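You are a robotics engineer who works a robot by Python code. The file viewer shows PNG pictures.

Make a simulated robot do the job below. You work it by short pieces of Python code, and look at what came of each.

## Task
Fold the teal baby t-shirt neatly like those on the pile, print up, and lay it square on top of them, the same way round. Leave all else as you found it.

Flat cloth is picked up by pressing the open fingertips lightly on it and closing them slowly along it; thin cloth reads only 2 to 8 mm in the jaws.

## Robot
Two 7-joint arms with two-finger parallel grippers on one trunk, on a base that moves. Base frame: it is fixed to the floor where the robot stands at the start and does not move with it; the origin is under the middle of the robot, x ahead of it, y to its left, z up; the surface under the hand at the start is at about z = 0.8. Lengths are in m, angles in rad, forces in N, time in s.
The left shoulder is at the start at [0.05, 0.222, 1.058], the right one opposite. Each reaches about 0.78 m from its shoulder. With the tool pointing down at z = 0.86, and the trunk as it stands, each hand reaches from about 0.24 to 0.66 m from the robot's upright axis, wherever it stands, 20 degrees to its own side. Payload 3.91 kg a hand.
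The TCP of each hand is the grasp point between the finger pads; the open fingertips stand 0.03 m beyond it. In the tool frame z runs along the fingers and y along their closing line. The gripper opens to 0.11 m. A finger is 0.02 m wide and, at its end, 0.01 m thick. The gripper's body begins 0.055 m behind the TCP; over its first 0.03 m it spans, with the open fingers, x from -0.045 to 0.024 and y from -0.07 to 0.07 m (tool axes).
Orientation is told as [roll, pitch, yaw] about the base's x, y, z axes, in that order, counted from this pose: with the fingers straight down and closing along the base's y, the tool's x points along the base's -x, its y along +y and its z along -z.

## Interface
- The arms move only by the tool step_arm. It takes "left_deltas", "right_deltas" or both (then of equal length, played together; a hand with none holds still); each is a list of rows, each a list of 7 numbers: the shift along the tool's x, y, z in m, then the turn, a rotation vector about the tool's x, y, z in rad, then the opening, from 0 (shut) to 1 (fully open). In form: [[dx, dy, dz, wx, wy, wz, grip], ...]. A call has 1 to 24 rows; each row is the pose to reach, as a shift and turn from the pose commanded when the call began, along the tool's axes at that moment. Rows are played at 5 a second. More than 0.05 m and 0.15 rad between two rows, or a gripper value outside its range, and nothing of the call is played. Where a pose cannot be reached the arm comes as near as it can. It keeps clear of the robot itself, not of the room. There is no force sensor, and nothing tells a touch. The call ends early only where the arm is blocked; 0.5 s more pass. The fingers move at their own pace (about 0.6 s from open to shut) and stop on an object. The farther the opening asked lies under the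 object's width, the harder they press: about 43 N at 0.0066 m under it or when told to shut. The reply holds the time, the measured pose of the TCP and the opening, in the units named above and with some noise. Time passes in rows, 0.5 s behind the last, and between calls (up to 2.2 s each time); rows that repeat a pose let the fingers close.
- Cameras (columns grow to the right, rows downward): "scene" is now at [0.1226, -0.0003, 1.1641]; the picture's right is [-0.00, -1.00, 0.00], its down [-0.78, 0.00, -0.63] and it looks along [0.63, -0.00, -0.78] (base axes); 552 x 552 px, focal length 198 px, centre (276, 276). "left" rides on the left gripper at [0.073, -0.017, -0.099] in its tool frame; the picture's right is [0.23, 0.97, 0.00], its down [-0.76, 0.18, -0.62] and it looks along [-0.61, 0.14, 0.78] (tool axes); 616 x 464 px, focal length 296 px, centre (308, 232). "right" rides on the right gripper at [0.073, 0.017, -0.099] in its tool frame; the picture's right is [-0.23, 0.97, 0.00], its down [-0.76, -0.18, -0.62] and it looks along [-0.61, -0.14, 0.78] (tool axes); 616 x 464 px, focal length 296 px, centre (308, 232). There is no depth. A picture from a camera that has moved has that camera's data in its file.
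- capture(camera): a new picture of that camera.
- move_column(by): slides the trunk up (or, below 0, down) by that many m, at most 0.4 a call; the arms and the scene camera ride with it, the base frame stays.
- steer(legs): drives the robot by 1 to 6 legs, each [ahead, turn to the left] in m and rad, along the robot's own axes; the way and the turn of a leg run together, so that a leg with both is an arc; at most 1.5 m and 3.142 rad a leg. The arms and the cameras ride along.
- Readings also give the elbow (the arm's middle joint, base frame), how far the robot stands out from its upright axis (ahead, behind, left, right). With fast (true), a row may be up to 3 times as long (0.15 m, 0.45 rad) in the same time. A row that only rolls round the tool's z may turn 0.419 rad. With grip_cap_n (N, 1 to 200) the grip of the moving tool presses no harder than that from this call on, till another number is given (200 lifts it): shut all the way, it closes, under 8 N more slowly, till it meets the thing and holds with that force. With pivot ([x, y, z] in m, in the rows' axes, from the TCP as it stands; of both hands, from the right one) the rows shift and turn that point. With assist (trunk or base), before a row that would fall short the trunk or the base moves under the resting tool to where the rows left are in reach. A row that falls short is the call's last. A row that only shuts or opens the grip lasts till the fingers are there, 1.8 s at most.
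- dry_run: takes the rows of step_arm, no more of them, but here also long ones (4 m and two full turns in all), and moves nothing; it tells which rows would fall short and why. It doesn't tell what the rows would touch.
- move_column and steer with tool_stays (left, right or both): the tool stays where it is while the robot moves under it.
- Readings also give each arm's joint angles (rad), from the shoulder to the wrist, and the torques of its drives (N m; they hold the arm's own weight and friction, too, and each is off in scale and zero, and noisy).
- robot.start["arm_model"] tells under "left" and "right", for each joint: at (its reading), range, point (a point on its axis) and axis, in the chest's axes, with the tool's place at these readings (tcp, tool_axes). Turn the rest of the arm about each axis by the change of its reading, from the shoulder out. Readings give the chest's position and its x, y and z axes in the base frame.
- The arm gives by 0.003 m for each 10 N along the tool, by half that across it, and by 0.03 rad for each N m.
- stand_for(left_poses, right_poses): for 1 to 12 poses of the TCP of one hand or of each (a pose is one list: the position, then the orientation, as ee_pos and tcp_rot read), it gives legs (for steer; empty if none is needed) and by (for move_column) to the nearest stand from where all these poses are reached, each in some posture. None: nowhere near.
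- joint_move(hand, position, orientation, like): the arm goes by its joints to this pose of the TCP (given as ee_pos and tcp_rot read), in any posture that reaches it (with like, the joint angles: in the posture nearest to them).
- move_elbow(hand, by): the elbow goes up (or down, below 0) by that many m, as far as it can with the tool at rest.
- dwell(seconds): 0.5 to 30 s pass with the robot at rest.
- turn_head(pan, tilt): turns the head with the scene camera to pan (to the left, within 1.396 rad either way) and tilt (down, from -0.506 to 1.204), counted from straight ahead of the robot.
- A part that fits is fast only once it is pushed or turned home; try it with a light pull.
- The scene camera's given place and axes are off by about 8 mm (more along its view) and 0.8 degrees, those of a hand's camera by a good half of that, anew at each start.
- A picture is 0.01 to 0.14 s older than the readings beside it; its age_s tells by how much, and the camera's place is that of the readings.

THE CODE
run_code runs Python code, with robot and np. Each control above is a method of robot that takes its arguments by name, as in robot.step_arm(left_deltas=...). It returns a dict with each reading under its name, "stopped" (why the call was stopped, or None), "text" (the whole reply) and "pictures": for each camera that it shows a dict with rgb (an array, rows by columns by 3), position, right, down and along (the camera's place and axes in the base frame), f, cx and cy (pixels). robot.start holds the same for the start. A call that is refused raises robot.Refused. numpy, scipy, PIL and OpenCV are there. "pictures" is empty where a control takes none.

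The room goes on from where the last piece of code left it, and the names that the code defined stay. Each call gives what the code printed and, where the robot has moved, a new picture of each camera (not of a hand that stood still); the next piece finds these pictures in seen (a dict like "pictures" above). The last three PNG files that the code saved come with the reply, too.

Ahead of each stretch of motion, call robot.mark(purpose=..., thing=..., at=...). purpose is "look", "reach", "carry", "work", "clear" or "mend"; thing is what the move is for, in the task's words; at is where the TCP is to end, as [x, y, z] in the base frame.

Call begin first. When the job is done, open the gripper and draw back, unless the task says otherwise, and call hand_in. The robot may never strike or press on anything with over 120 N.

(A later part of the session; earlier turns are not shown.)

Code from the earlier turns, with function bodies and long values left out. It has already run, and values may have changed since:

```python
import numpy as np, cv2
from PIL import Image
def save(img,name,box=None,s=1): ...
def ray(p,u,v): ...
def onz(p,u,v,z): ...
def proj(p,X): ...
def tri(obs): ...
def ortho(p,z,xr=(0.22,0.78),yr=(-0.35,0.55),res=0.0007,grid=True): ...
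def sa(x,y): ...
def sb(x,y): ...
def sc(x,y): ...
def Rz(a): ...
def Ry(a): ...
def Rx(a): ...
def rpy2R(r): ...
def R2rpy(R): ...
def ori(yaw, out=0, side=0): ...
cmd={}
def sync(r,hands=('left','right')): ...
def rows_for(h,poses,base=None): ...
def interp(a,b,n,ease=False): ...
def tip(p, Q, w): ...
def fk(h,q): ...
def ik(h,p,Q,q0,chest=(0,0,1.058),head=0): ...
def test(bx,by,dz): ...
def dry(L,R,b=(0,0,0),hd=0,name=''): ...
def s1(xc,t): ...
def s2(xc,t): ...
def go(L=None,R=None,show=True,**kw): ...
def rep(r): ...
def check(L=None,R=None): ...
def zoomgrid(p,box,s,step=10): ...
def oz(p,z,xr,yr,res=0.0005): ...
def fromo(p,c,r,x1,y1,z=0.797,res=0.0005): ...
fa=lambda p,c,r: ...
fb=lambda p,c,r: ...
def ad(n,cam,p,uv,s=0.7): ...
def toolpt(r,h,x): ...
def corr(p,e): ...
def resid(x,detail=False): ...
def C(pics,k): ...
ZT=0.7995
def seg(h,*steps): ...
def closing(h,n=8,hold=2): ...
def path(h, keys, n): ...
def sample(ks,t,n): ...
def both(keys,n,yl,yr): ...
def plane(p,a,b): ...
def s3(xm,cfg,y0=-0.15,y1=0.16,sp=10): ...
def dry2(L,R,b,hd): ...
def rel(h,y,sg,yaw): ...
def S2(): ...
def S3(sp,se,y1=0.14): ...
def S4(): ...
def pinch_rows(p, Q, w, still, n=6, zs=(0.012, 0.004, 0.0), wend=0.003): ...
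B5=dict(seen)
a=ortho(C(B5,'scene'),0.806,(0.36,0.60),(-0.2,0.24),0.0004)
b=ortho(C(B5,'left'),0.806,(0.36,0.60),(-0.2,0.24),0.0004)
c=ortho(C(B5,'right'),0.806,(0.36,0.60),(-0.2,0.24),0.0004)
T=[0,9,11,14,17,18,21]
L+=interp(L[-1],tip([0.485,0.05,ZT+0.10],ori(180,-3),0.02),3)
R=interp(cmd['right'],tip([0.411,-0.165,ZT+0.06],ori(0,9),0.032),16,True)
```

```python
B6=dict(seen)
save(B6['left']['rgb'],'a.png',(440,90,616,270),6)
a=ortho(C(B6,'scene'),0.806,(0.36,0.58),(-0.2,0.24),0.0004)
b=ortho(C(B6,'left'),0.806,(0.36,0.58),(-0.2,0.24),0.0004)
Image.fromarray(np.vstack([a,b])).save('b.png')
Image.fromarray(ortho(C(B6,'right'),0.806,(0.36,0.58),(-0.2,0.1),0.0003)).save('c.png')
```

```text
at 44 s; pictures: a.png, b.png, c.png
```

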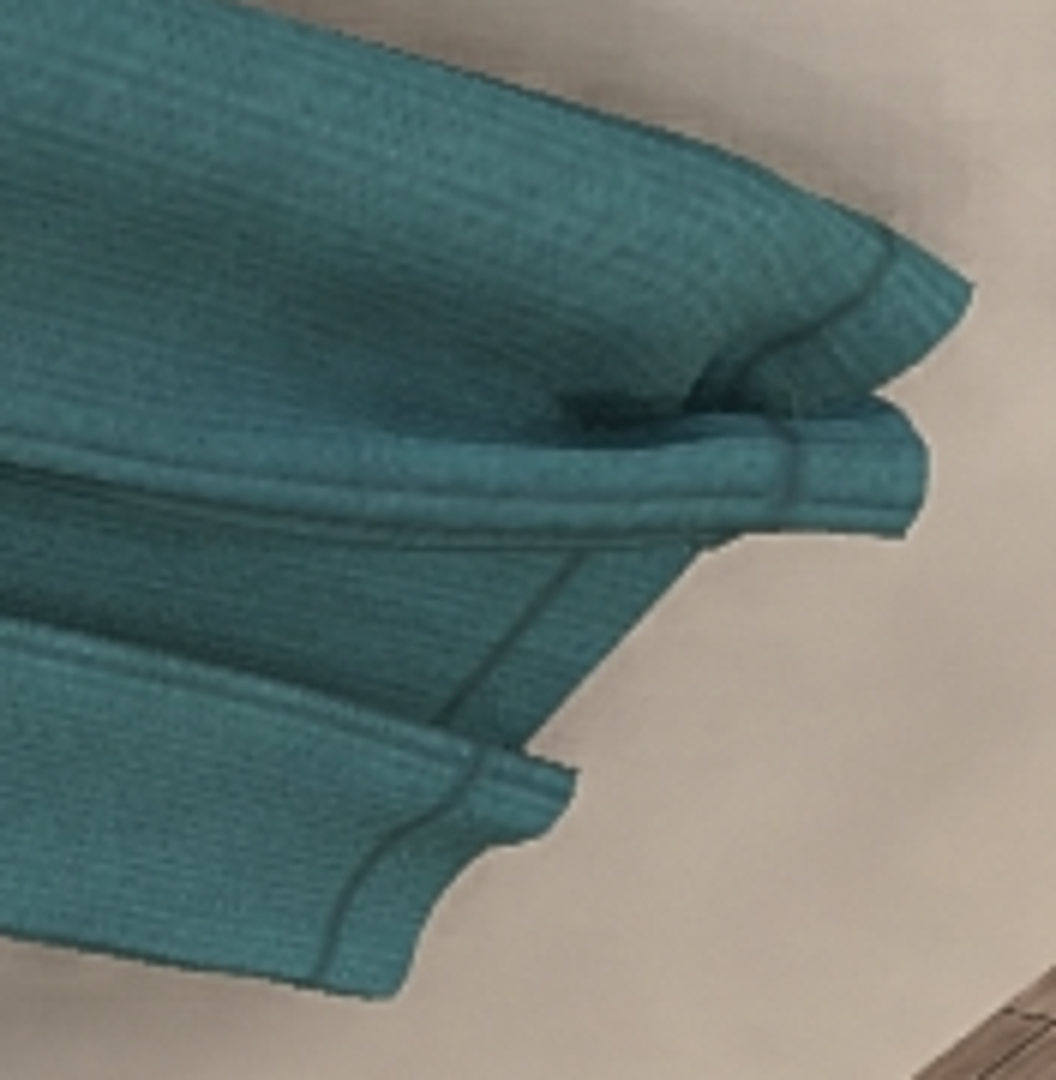

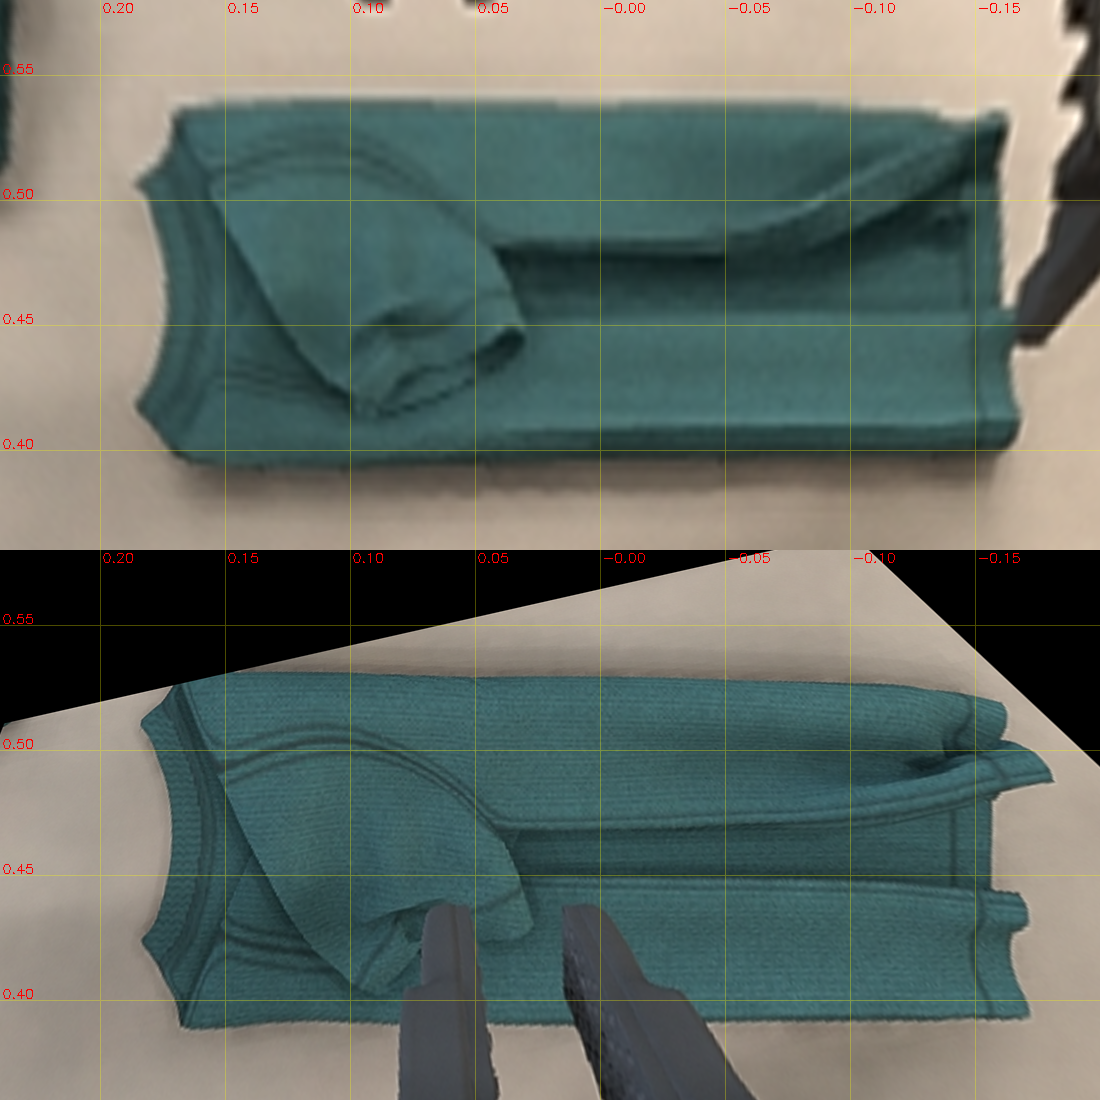

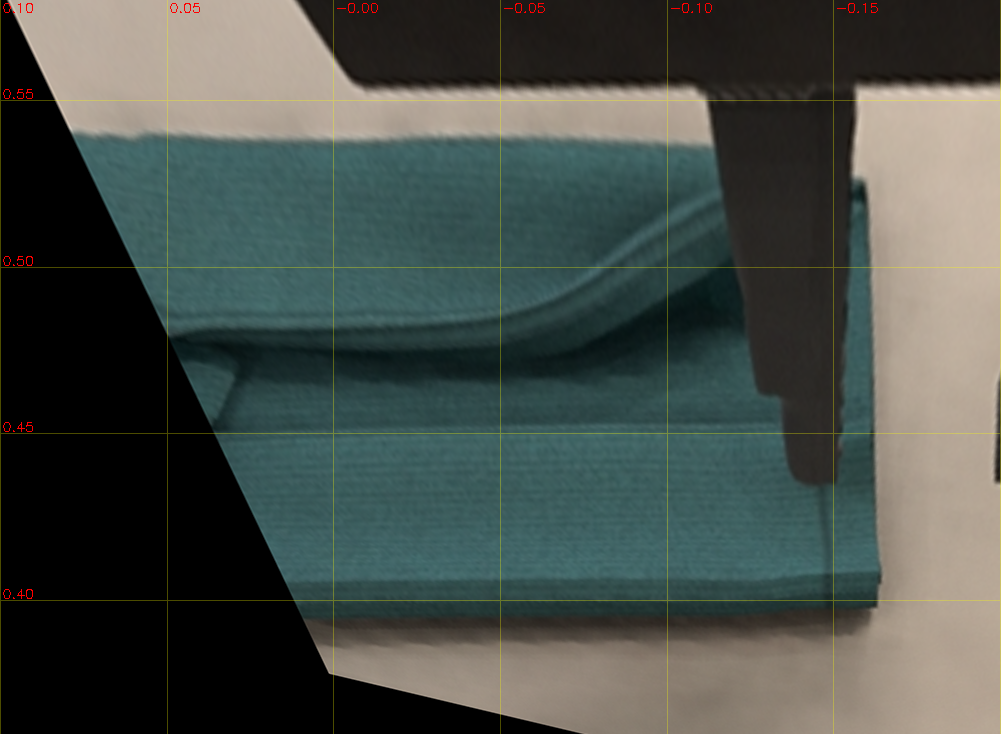

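```python
QL,QR=ori(180,-6),ori(0,12)
w=0.031
L=sample([cmd['left'],tip([0.535,-0.09,ZT+0.06],QL,w),tip([0.536,-0.138,ZT+0.028],QL,w),tip([0.525,-0.140,ZT+0.019],QL,w),tip([0.495,-0.140,ZT+0.017],QL,w),tip([0.499,-0.141,ZT+0.008],QL,w),tip([0.50,-0.141,ZT+0.003],QL,w)],[0,6,10,12,16,18,20],20)
R=sample([cmd['right'],tip([0.409,-0.152,ZT+0.04],QR,w),tip([0.412,-0.142,ZT+0.018],QR,w),tip([0.412,-0.142,ZT+0.008],QR,w),tip([0.412,-0.142,ZT+0.0035],QR,w)],[0,8,15,18,20],20)
robot.mark(purpose='reach',thing='hem of the teal baby t-shirt',at=[0.503,-0.141,0.832])
if check(L,R): r=go(L,R)
```

```text
left_deltas 20 rows, max step 0.032 m 0.009 rad
right_deltas 20 rows, max step 0.004 m 0.007 rad
left hand would fall short: row 10, 11 (row 10: joint 2 at its end (1 is at the shoulder); short by 0.007 m and 0.0 rad; another posture of the arm reaches the last pose; with assist the robot looks for a place from which the rows are in reach)
at 44 s; pictures: scene
```

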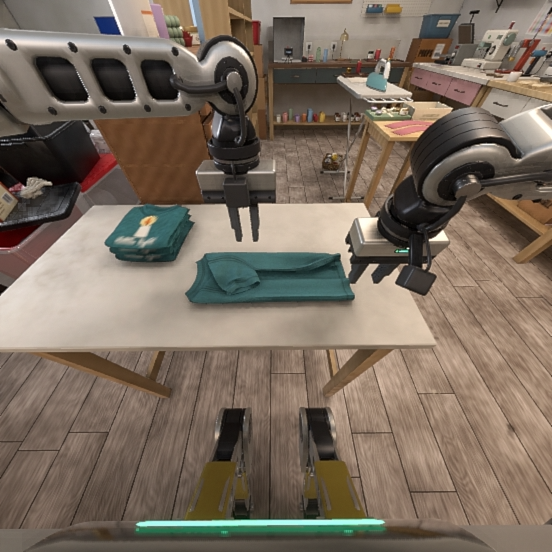

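```python
QL,QR=ori(180,-4),ori(0,14)
L=sample([cmd['left'],tip([0.53,-0.09,ZT+0.06],ori(180,0),w),tip([0.533,-0.138,ZT+0.028],ori(180,1),w),tip([0.523,-0.140,ZT+0.019],ori(180,0),w),tip([0.495,-0.140,ZT+0.017],QL,w),tip([0.499,-0.141,ZT+0.008],QL,w),tip([0.50,-0.141,ZT+0.0025],QL,w)],[0,6,10,12,16,18,20],20)
R=sample([cmd['right'],tip([0.409,-0.152,ZT+0.04],QR,w),tip([0.412,-0.142,ZT+0.018],QR,w),tip([0.412,-0.142,ZT+0.008],QR,w),tip([0.412,-0.142,ZT+0.0035],QR,w)],[0,8,15,18,20],20)
if check(L,R): r=go(L,R)
```

```text
left_deltas 20 rows, max step 0.032 m 0.017 rad
right_deltas 20 rows, max step 0.004 m 0.011 rad
every row is in reach
left tip [ 0.4978 -0.1422  0.8051] err mm [-2.  -1.1  3.1] rot [-0.2  0.4 -0.2] open 0.0315 
   q [1.587, -0.319, -1.763, 0.827, -1.356, 1.466, 1.124] tq [11.78, -0.31, 3.32, 0.26, -0.07, -0.31, 0.02]
right tip [ 0.411  -0.1435  0.8059] err mm [-1.  -1.5  2.9] rot [-0.2 -0.   0.3] open 0.0311 
   q [1.763, 0.785, -1.939, 2.307, -1.878, 1.3, -1.574] tq [8.32, -0.24, 3.88, 0.34, -0.01, 0.21, 0.0]
t 48.2 chest [0.0483, 0.0008, 1.0596]
at 48 s; pictures: scene, right, left
```

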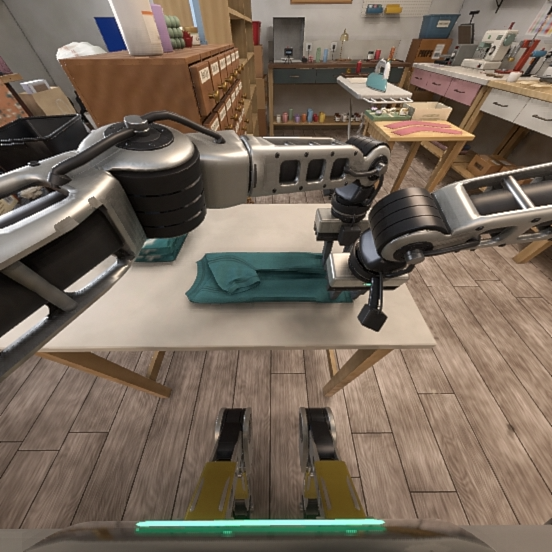

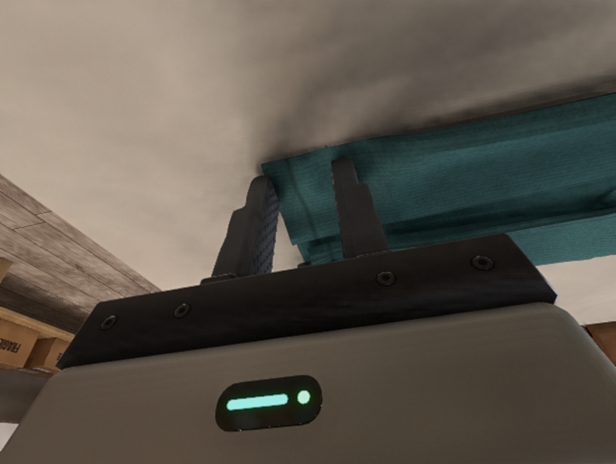

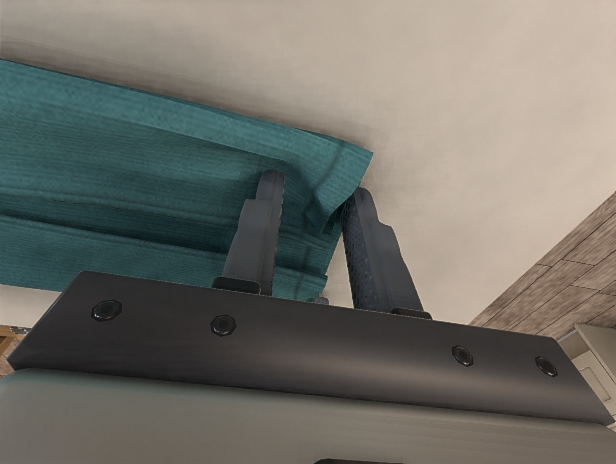

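```python
def close_still(h,still,n=6,wend=0.005):
    p,Q,g=cmd[h];w=g*0.11;out=[]
    for i in range(1,n+1):
        wi=w*(1-i/n);out.append([p+np.array(still,float)*(w-max(wi,wend))/2,Q,wi/0.11])
    return out+[out[-1]]
L=close_still('left',[0,1,0]);R=close_still('right',[0,1,0])
robot.mark(purpose='work',thing='hem of the teal baby t-shirt',at=[0.502,-0.128,0.832])
r=go(L,R)
```

```text
left tip [ 0.4963 -0.128   0.8048] err mm [-3.7  0.1  2.8] rot [-0.2 -0.  -0.4] open 0.0033 
   q [1.597, -0.26, -1.765, 0.918, -1.361, 1.452, 1.148] tq [11.79, 0.72, 3.35, -0.22, -0.14, 0.16, 0.02]
right tip [ 0.41   -0.1308  0.8043] err mm [-2.1 -1.7  1.3] rot [-0.2 -0.2  0. ] open 0.0027 
   q [1.754, 0.733, -1.927, 2.299, -1.88, 1.314, -1.529] tq [8.24, -1.41, 3.87, 0.08, 0.07, -0.27, -0.02]
t 50.2 chest [0.049, 0.0006, 1.0577]
at 50 s; pictures: scene, right, left
```

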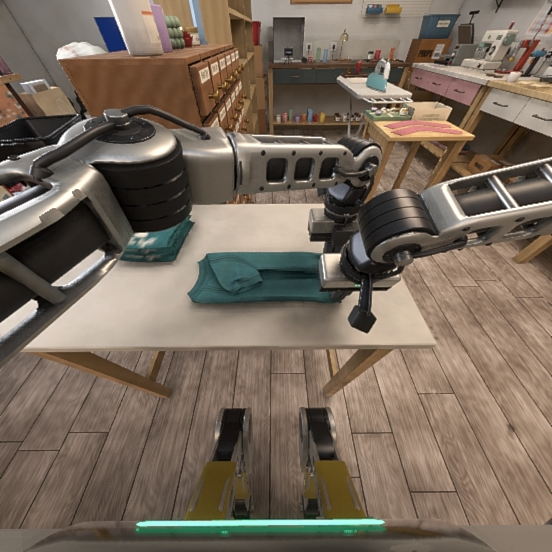

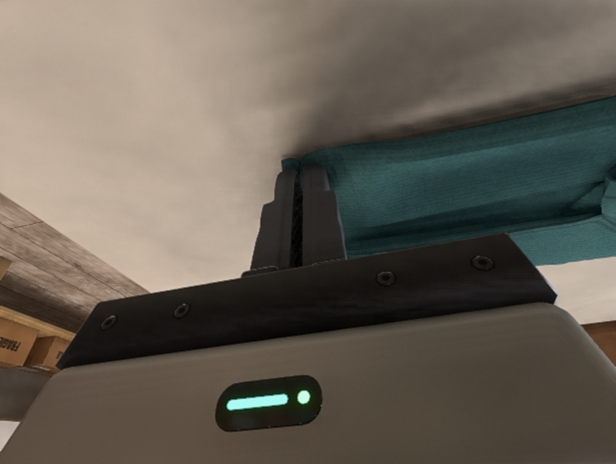

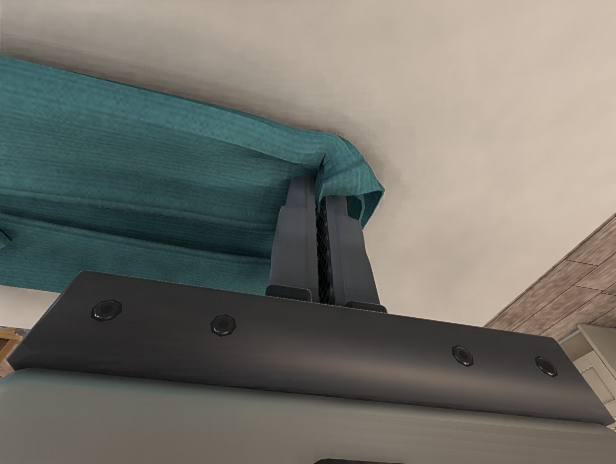

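```python
def hem(keys,T,n,xl=0.502,xr=0.411):
    L=sample([cmd['left']]+[tip([xl,y,ZT+z],ori(180,-5,s),w) for y,z,s,w in keys],T,n)
    R=sample([cmd['right']]+[tip([xr,y,ZT+z],ori(0,12,s),w) for y,z,s,w in keys],T,n)
    return L,R
L,R=hem([(-0.124,0.02,0,0),(-0.11,0.055,0,0),(-0.072,0.102,-2,0),(-0.01,0.13,-5,0)],[0,2,4,8,12],12)
robot.mark(purpose='work',thing='hem of the teal baby t-shirt',at=[0.504,0.135,0.852])
if check(L,R): r=go(L,R)
```

```text
left_deltas 12 rows, max step 0.020 m 0.013 rad
right_deltas 12 rows, max step 0.020 m 0.017 rad
every row is in reach
left tip [ 0.4987 -0.0082  0.93  ] err mm [-3.   1.9  0.4] rot [-0.2  0.5 -0.4] open 0.0031 
   q [1.819, 0.215, -1.625, 1.367, -1.208, 1.574, 1.145] tq [13.53, 0.6, 5.48, -0.69, 0.12, -0.04, -0.01]
right tip [ 0.4092 -0.0118  0.93  ] err mm [-1.8 -2.   0.6] rot [0.3 0.1 0.1] open 0.0026 
   q [1.993, 0.265, -1.67, 1.955, -1.384, 1.534, -1.492] tq [10.74, 1.2, 5.48, -2.17, -0.12, 0.01, -0.01]
t 53.1 chest [0.0492, -0.0007, 1.0582]
at 53 s; pictures: scene, right, left
```

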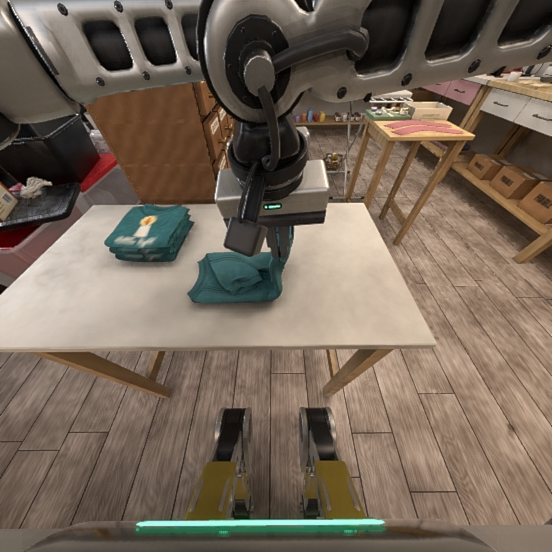

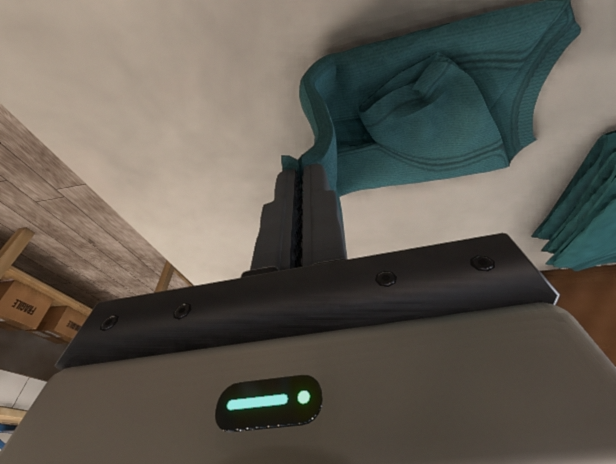

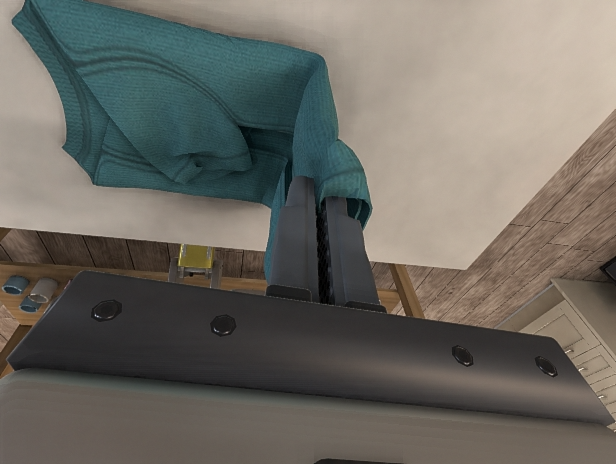

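```python
for se in (-18,-14,-10):
    L,R=hem([(0.055,0.116,se*0.55,0),(0.105,0.074,se*0.8,0),(0.127,0.04,se,0),(0.131,0.024,se,0)],[0,4,8,11,13],13)
    L2,R2=hem([(0.16,0.024,se*0.3,0.03)],[0,1],1)
    print(se,dry2(L+L2,R+R2,(0,0,0),0))
    if check(L,R): break
else: L=None
if L: r=go(L,R)
```

```text
-18 every row is in reach
left_deltas 13 rows, max step 0.018 m 0.021 rad
right_deltas 13 rows, max step 0.018 m 0.021 rad
every row is in reach
left tip [0.5001 0.131  0.8245] err mm [-1.7 -0.   1. ] rot [-0.   0.3 -0.4] open 0.0031 
   q [1.56, 0.763, -1.639, 1.67, -1.311, 1.311, 0.843] tq [12.21, 0.3, 6.07, 0.74, 0.15, -0.37, 0.06]
right tip [0.4077 0.1297 0.824 ] err mm [-3.3 -1.4  0.5] rot [ 0.1  0.1 -0.1] open 0.0026 
   q [1.719, -0.412, -1.81, 1.269, -1.534, 1.655, -1.524] tq [10.38, 0.63, 4.85, -1.19, -0.11, 0.3, 0.03]
t 56.8 chest [0.0491, -0.0005, 1.0581]
at 57 s; pictures: scene, right, left
```

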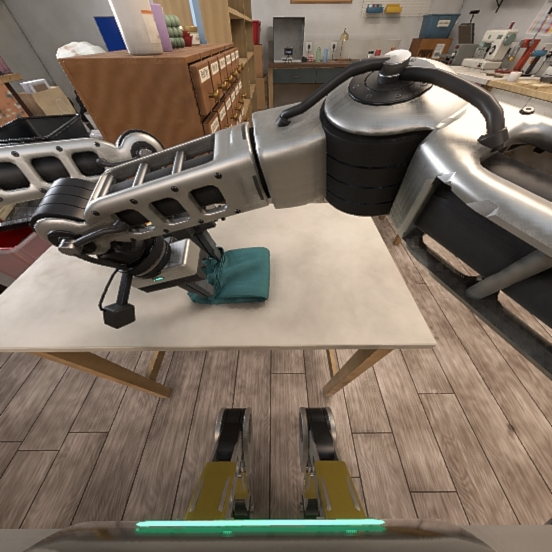

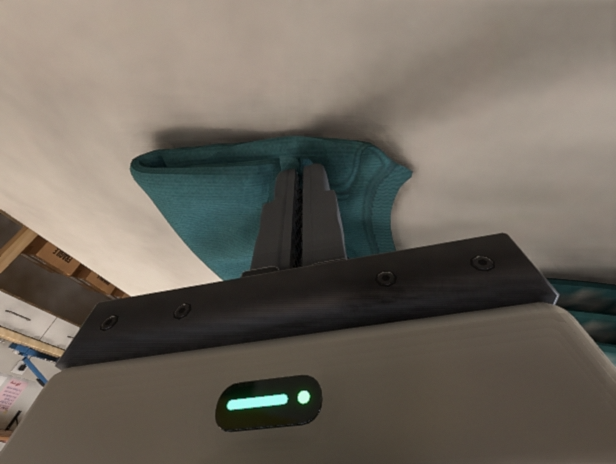

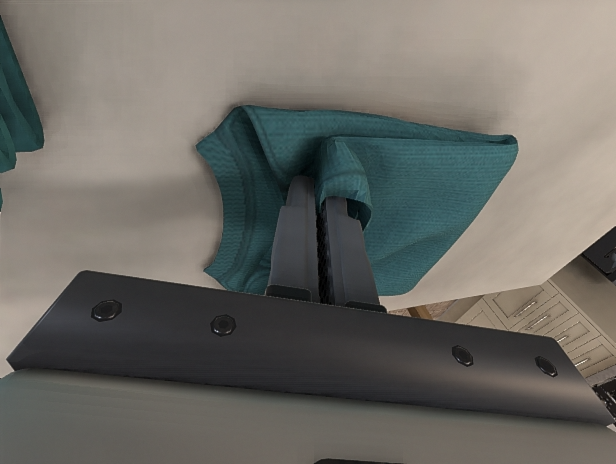

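```python
B7=dict(seen)
a=ortho(C(B7,'left'),0.808,(0.36,0.58),(-0.04,0.22),0.0004)
b=ortho(C(B7,'right'),0.808,(0.36,0.58),(-0.04,0.22),0.0004)
c=ortho(C(B7,'scene'),0.808,(0.36,0.58),(-0.04,0.22),0.0004)
Image.fromarray(np.vstack([np.hstack([a,b]),np.hstack([c,c*0])])).save('a.png')
save(B7['left']['rgb'],'b.png',(190,90,450,290),4)
save(B7['right']['rgb'],'c.png',(120,110,420,290),4)
```

```text
at 57 s; pictures: a.png, b.png, c.png
```

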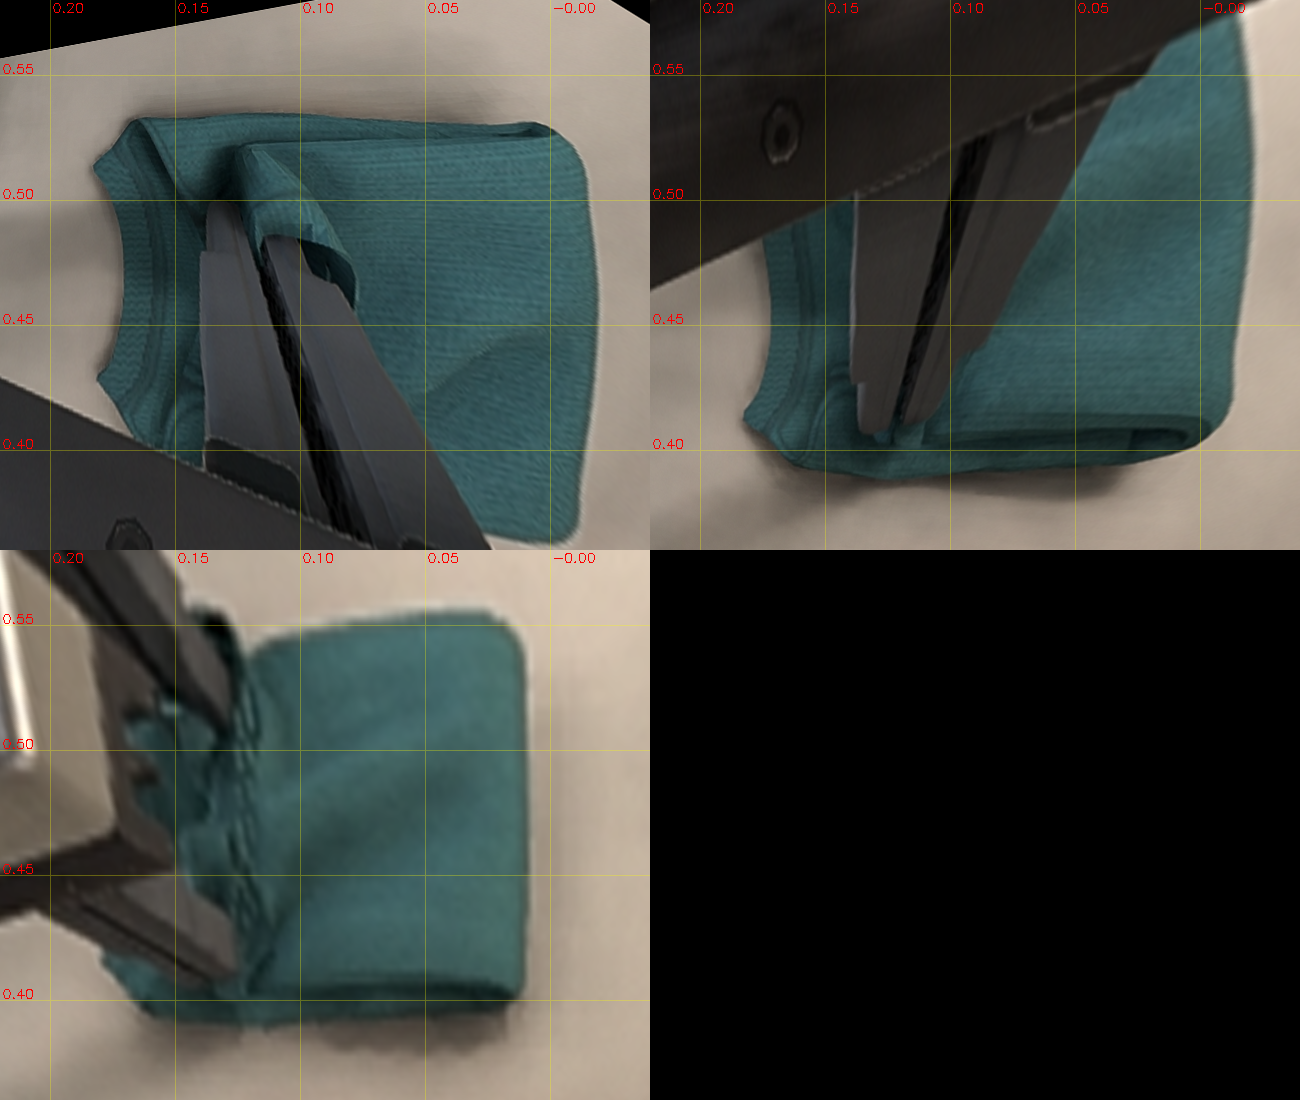

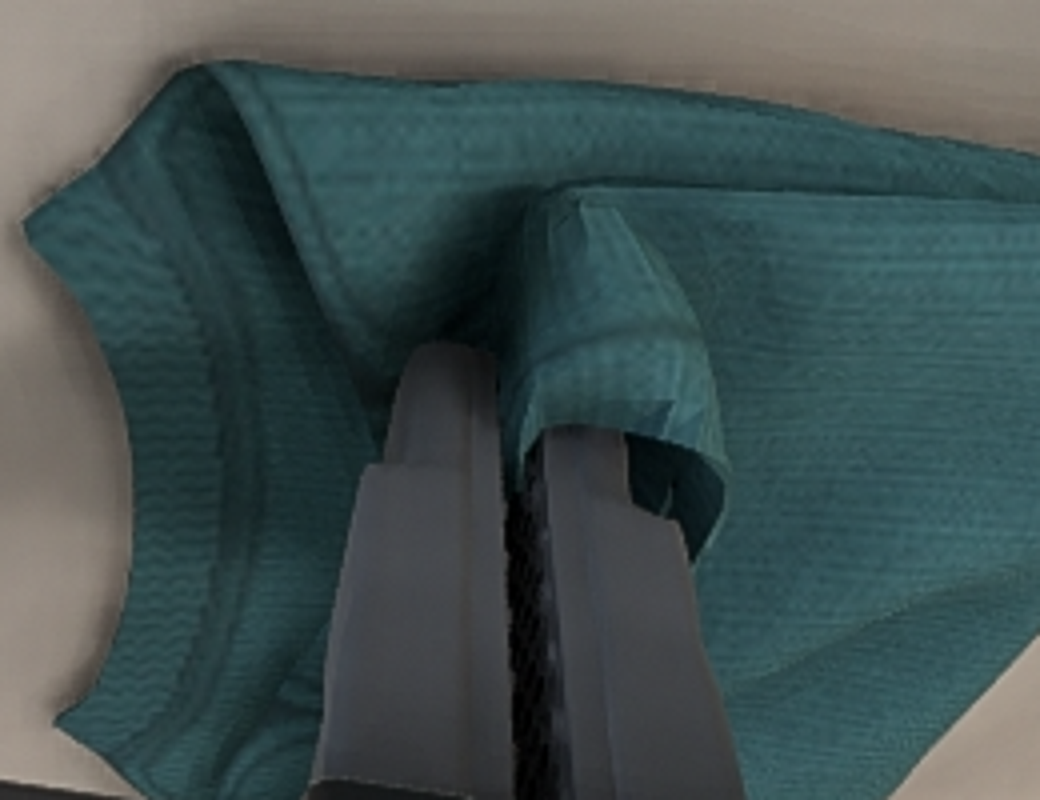

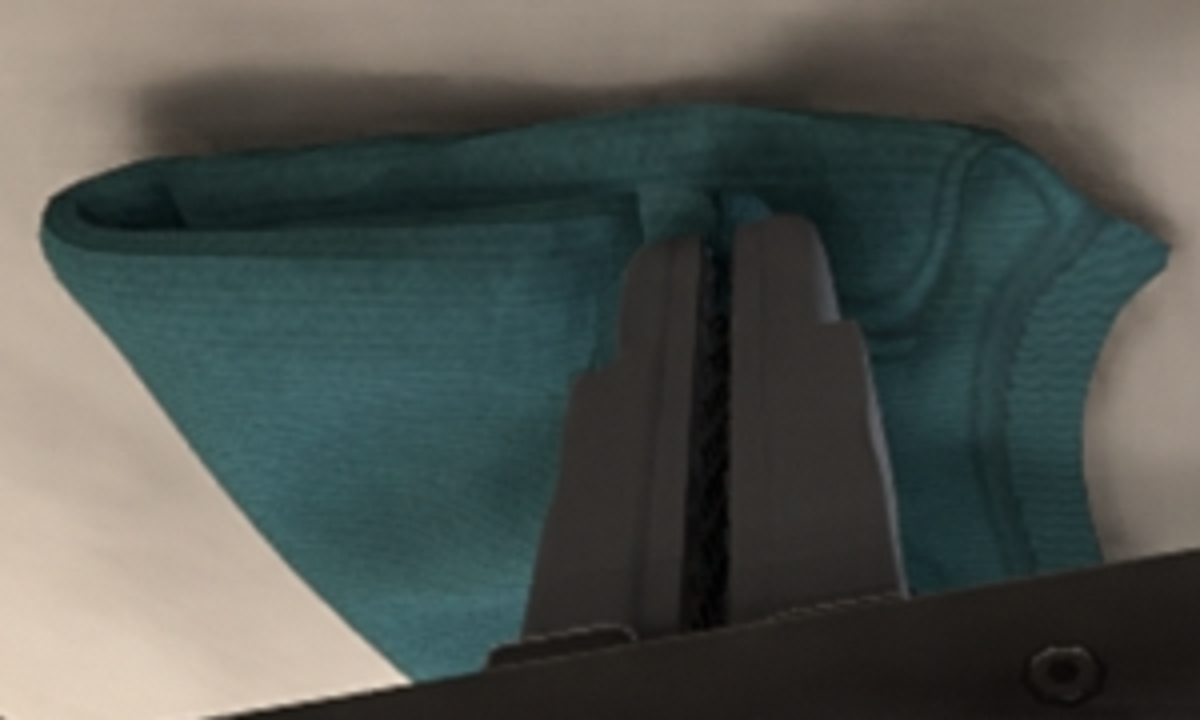

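```python
L,R=hem([(0.139,0.026,-14,0.02),(0.149,0.045,-10,0.02),(0.170,0.060,-4,0.02),(0.168,0.09,0,0.02)],[0,3,6,10,13],13)
robot.mark(purpose='clear',thing='hem of the teal baby t-shirt',at=[0.504,0.168,0.92])
if check(L,R): r=go(L,R)
```

```text
left_deltas 13 rows, max step 0.012 m 0.026 rad
right_deltas 13 rows, max step 0.012 m 0.026 rad
every row is in reach
left tip [0.4984 0.1693 0.8906] err mm [-3.6  1.5  1.1] rot [-0.4 -0.  -0.2] open 0.0202 
   q [1.782, 0.686, -1.693, 1.66, -1.332, 1.614, 0.962] tq [12.56, -1.38, 6.02, -0.35, 0.07, 0.1, 0.01]
right tip [0.4095 0.1688 0.8905] err mm [-1.6  0.8  1. ] rot [ 0.1 -0.1 -0.1] open 0.0199 
   q [1.799, -0.281, -1.616, 1.4, -1.543, 1.522, -1.463] tq [10.85, 1.38, 5.69, -1.44, -0.07, 0.14, -0.09]
t 59.8 chest [0.0488, 0.0003, 1.0581]
at 60 s; pictures: scene, right, left
```

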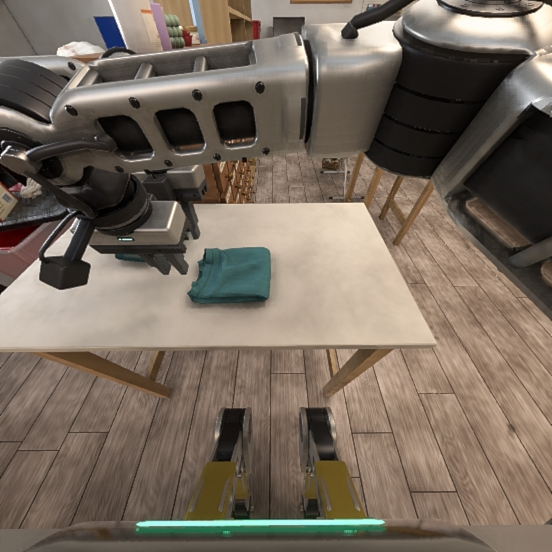

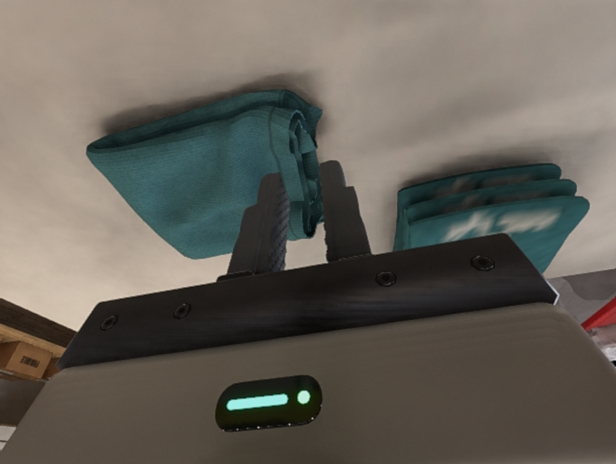

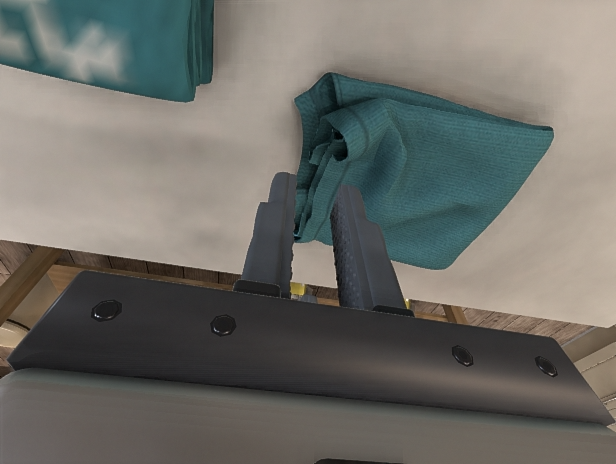

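```python
B8=dict(seen)
a=ortho(C(B8,'left'),0.815,(0.36,0.58),(-0.04,0.22),0.0004)
b=ortho(C(B8,'right'),0.815,(0.36,0.58),(-0.04,0.22),0.0004)
c=ortho(C(B8,'scene'),0.815,(0.36,0.58),(-0.04,0.22),0.0004)
Image.fromarray(np.vstack([np.hstack([a,b]),np.hstack([c,c*0])])).save('a.png')
save(B8['left']['rgb'],'b.png',(270,60,470,260),5)
save(B8['right']['rgb'],'c.png',(170,70,370,270),5)
```

```text
at 60 s; pictures: a.png, b.png, c.png
```

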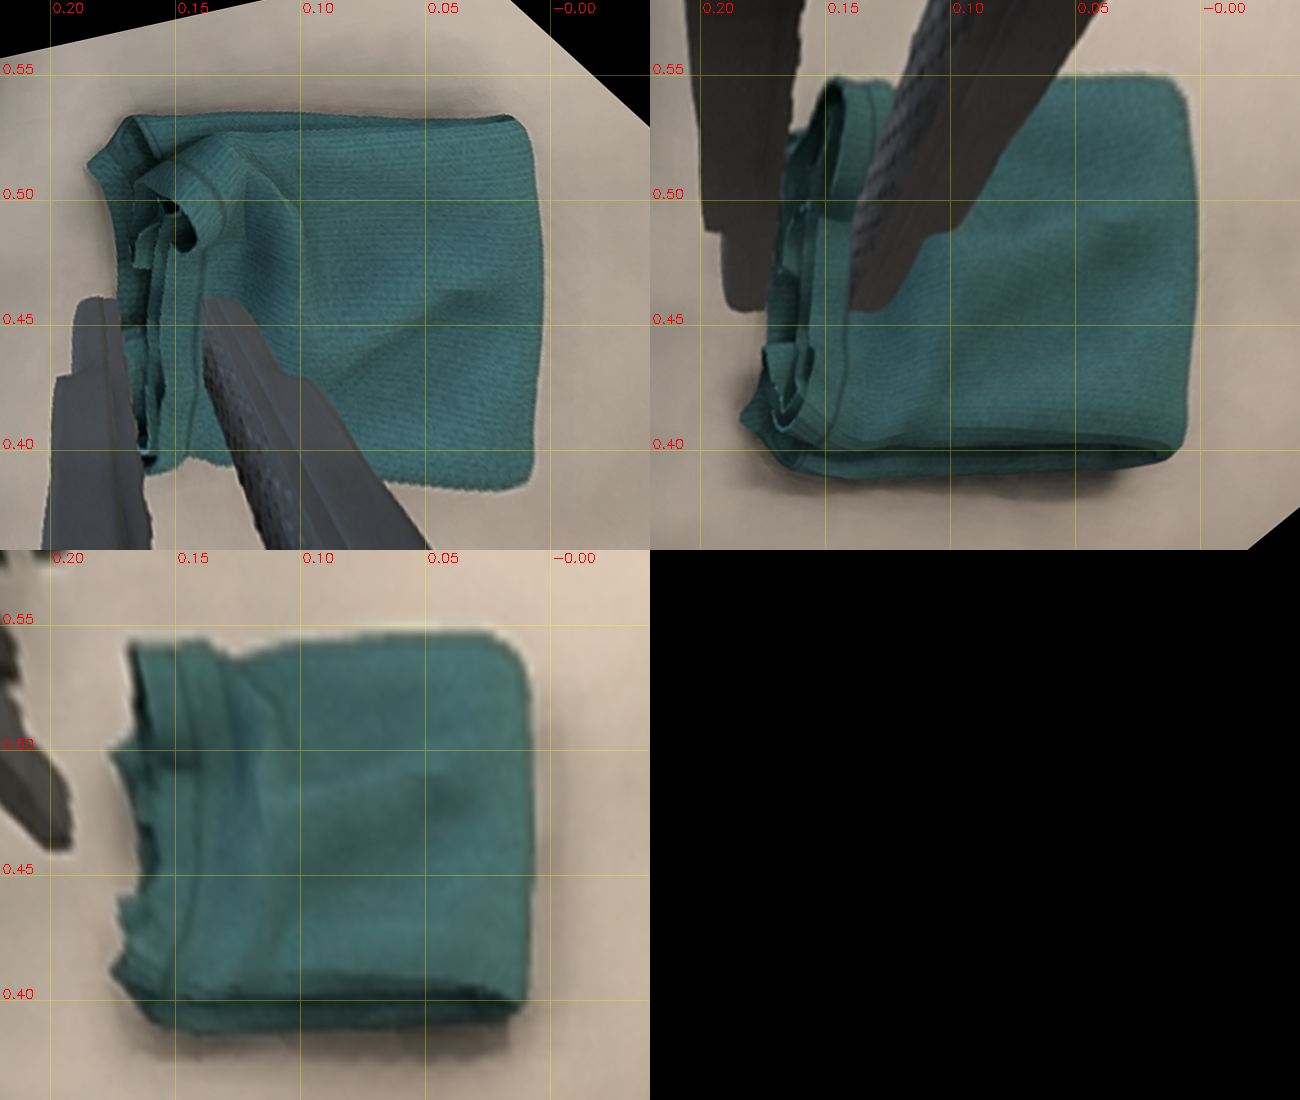

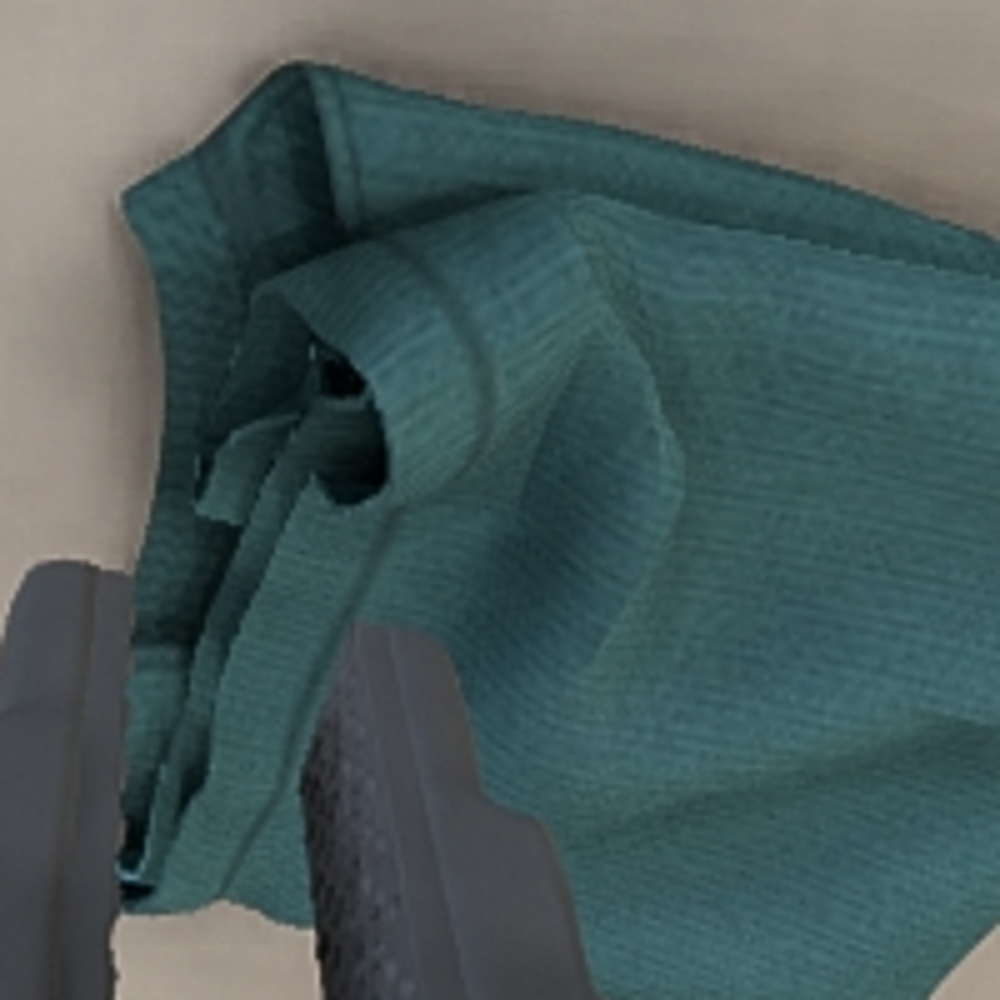

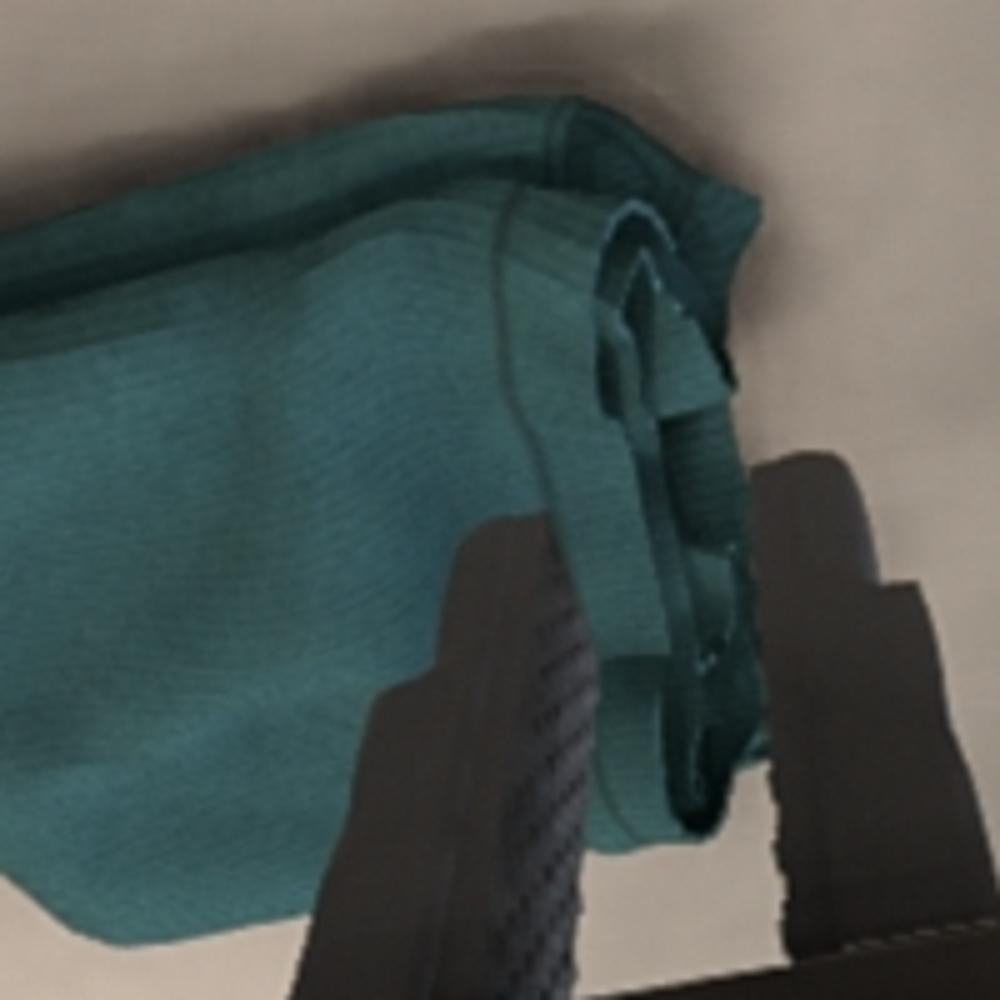

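```python
def pat(h,x,y,Q,zb):
    return sample([cmd[h],tip([x,y-0.004,ZT+0.055],Q,0.008),tip([x,y,ZT+0.022],Q,0.008),tip([x,y,ZT+zb],Q,0.008),tip([x,y,ZT+zb],Q,0.008),tip([x,y,ZT+0.06],Q,0.008)],[0,4,7,10,12,16],16)
L=pat('left',0.505,0.138,ori(180,-5),0.010);R=pat('right',0.415,0.142,ori(0,12),0.010)
robot.mark(purpose='work',thing='hem of the teal baby t-shirt',at=[0.507,0.138,0.84])
if check(L,R): r=go(L,R)
```

```text
left_deltas 16 rows, max step 0.020 m 0.000 rad
right_deltas 16 rows, max step 0.020 m 0.000 rad
every row is in reach
left tip [0.5014 0.1387 0.8581] err mm [-3.5  0.8 -1.4] rot [-0.2  0.2 -0. ] open 0.0082 
   q [1.721, 0.599, -1.719, 1.628, -1.372, 1.543, 1.011] tq [13.45, -1.36, 6.13, 0.02, 0.17, 0.13, -0.02]
right tip [0.411  0.1398 0.8586] err mm [-4.  -2.2 -0.9] rot [ 0.1  0.  -0.1] open 0.0085 
   q [1.751, -0.192, -1.679, 1.531, -1.595, 1.466, -1.417] tq [11.6, 1.34, 6.03, -0.95, -0.13, 0.12, 0.03]
t 63.5 chest [0.0489, -0.0003, 1.0598]
at 63 s; pictures: scene, right, left
```

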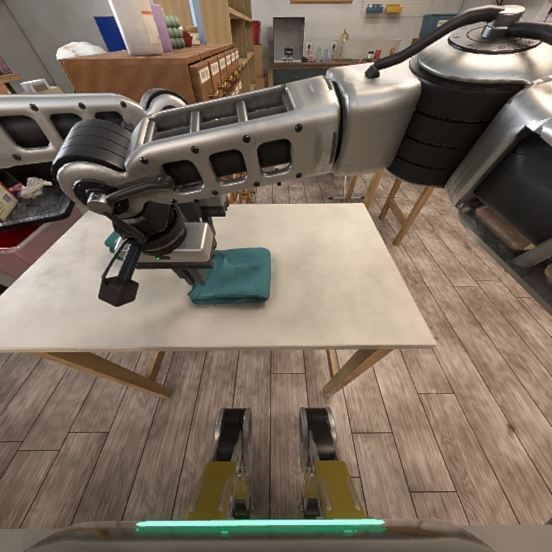

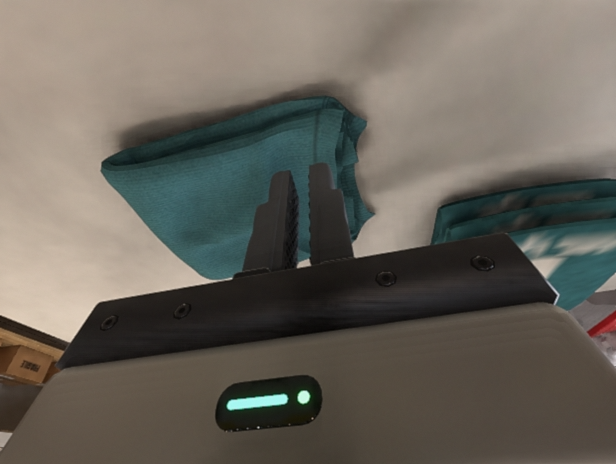

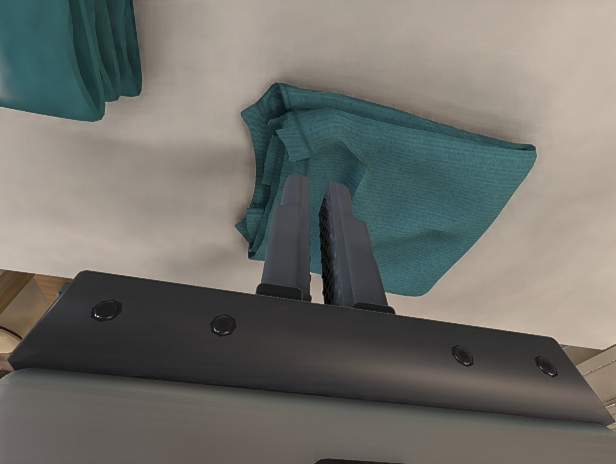

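```python
B9=dict(seen)
a=ortho(C(B9,'left'),0.812,(0.36,0.58),(-0.04,0.22),0.0004)
b=ortho(C(B9,'right'),0.812,(0.36,0.58),(-0.04,0.22),0.0004)
c=ortho(C(B9,'scene'),0.812,(0.36,0.58),(-0.04,0.22),0.0004)
Image.fromarray(np.vstack([np.hstack([a,b]),np.hstack([c,c*0])])).save('a.png')
save(B9['right']['rgb'],'b.png',(80,80,380,290),4)
save(B9['scene']['rgb'],'c.png',(180,235,285,315),10)
def S4(te):
    return [tip(p,Q,0.03) for p,Q in [((0.465,0.02,ZT+0.05),ori(90)),((0.465,0.015,ZT+0.005),ori(0,0,13)),((0.465,0.025,ZT+0.005),ori(0,0,35)),((0.465,0.15,ZT+0.2),ori(0)),((0.735,0.308,1.04),ori(90,30)),((0.735,0.308,0.975),ori(90,30)),((0.62,0.308,0.965),ori(90,40)),((0.53,0.308,0.868),ori(90,te)),((0.495,0.308,0.88),ori(90,te)),((0.49,0.308,0.95),ori(90,te-20))]]
for dz in (0,0.05,0.09):
    for te in (45,60): print(dz,te,dry2(S4(te),None,(0,0,dz),0))
```

```text
0 45 left : row 2, 3, 4, 5, 6, 7, 8 (row 2: the arm would meet the other arm; short by 0.02 m and 0.663 rad
0 60 left : row 2, 3, 4, 5, 6, 7, 8, 9, 10 (row 2: the arm would meet the other arm; short by 0.02 m and 0.663 rad
0.05 45 left : row 1, 2, 3, 4, 5 (row 1: the arm would meet the other arm; short by 0.019 m and 0.209 rad
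0.05 60 left : row 1, 2, 3, 4, 5, 8 (row 1: the arm would meet the other arm; short by 0.019 m and 0.209 rad
0.09 45 left : row 1, 2, 3, 4, 5, 6, 7, 8, 9, 10 (row 1: the arm would meet the other arm; short by 0.034 m and 0.332 rad
0.09 60 left : row 1, 2, 3, 4, 5, 6, 7, 8, 9, 10 (row 1: the arm would meet the other arm; short by 0.034 m and 0.332 rad
at 63 s; pictures: scene, a.png, b.png, c.png
```

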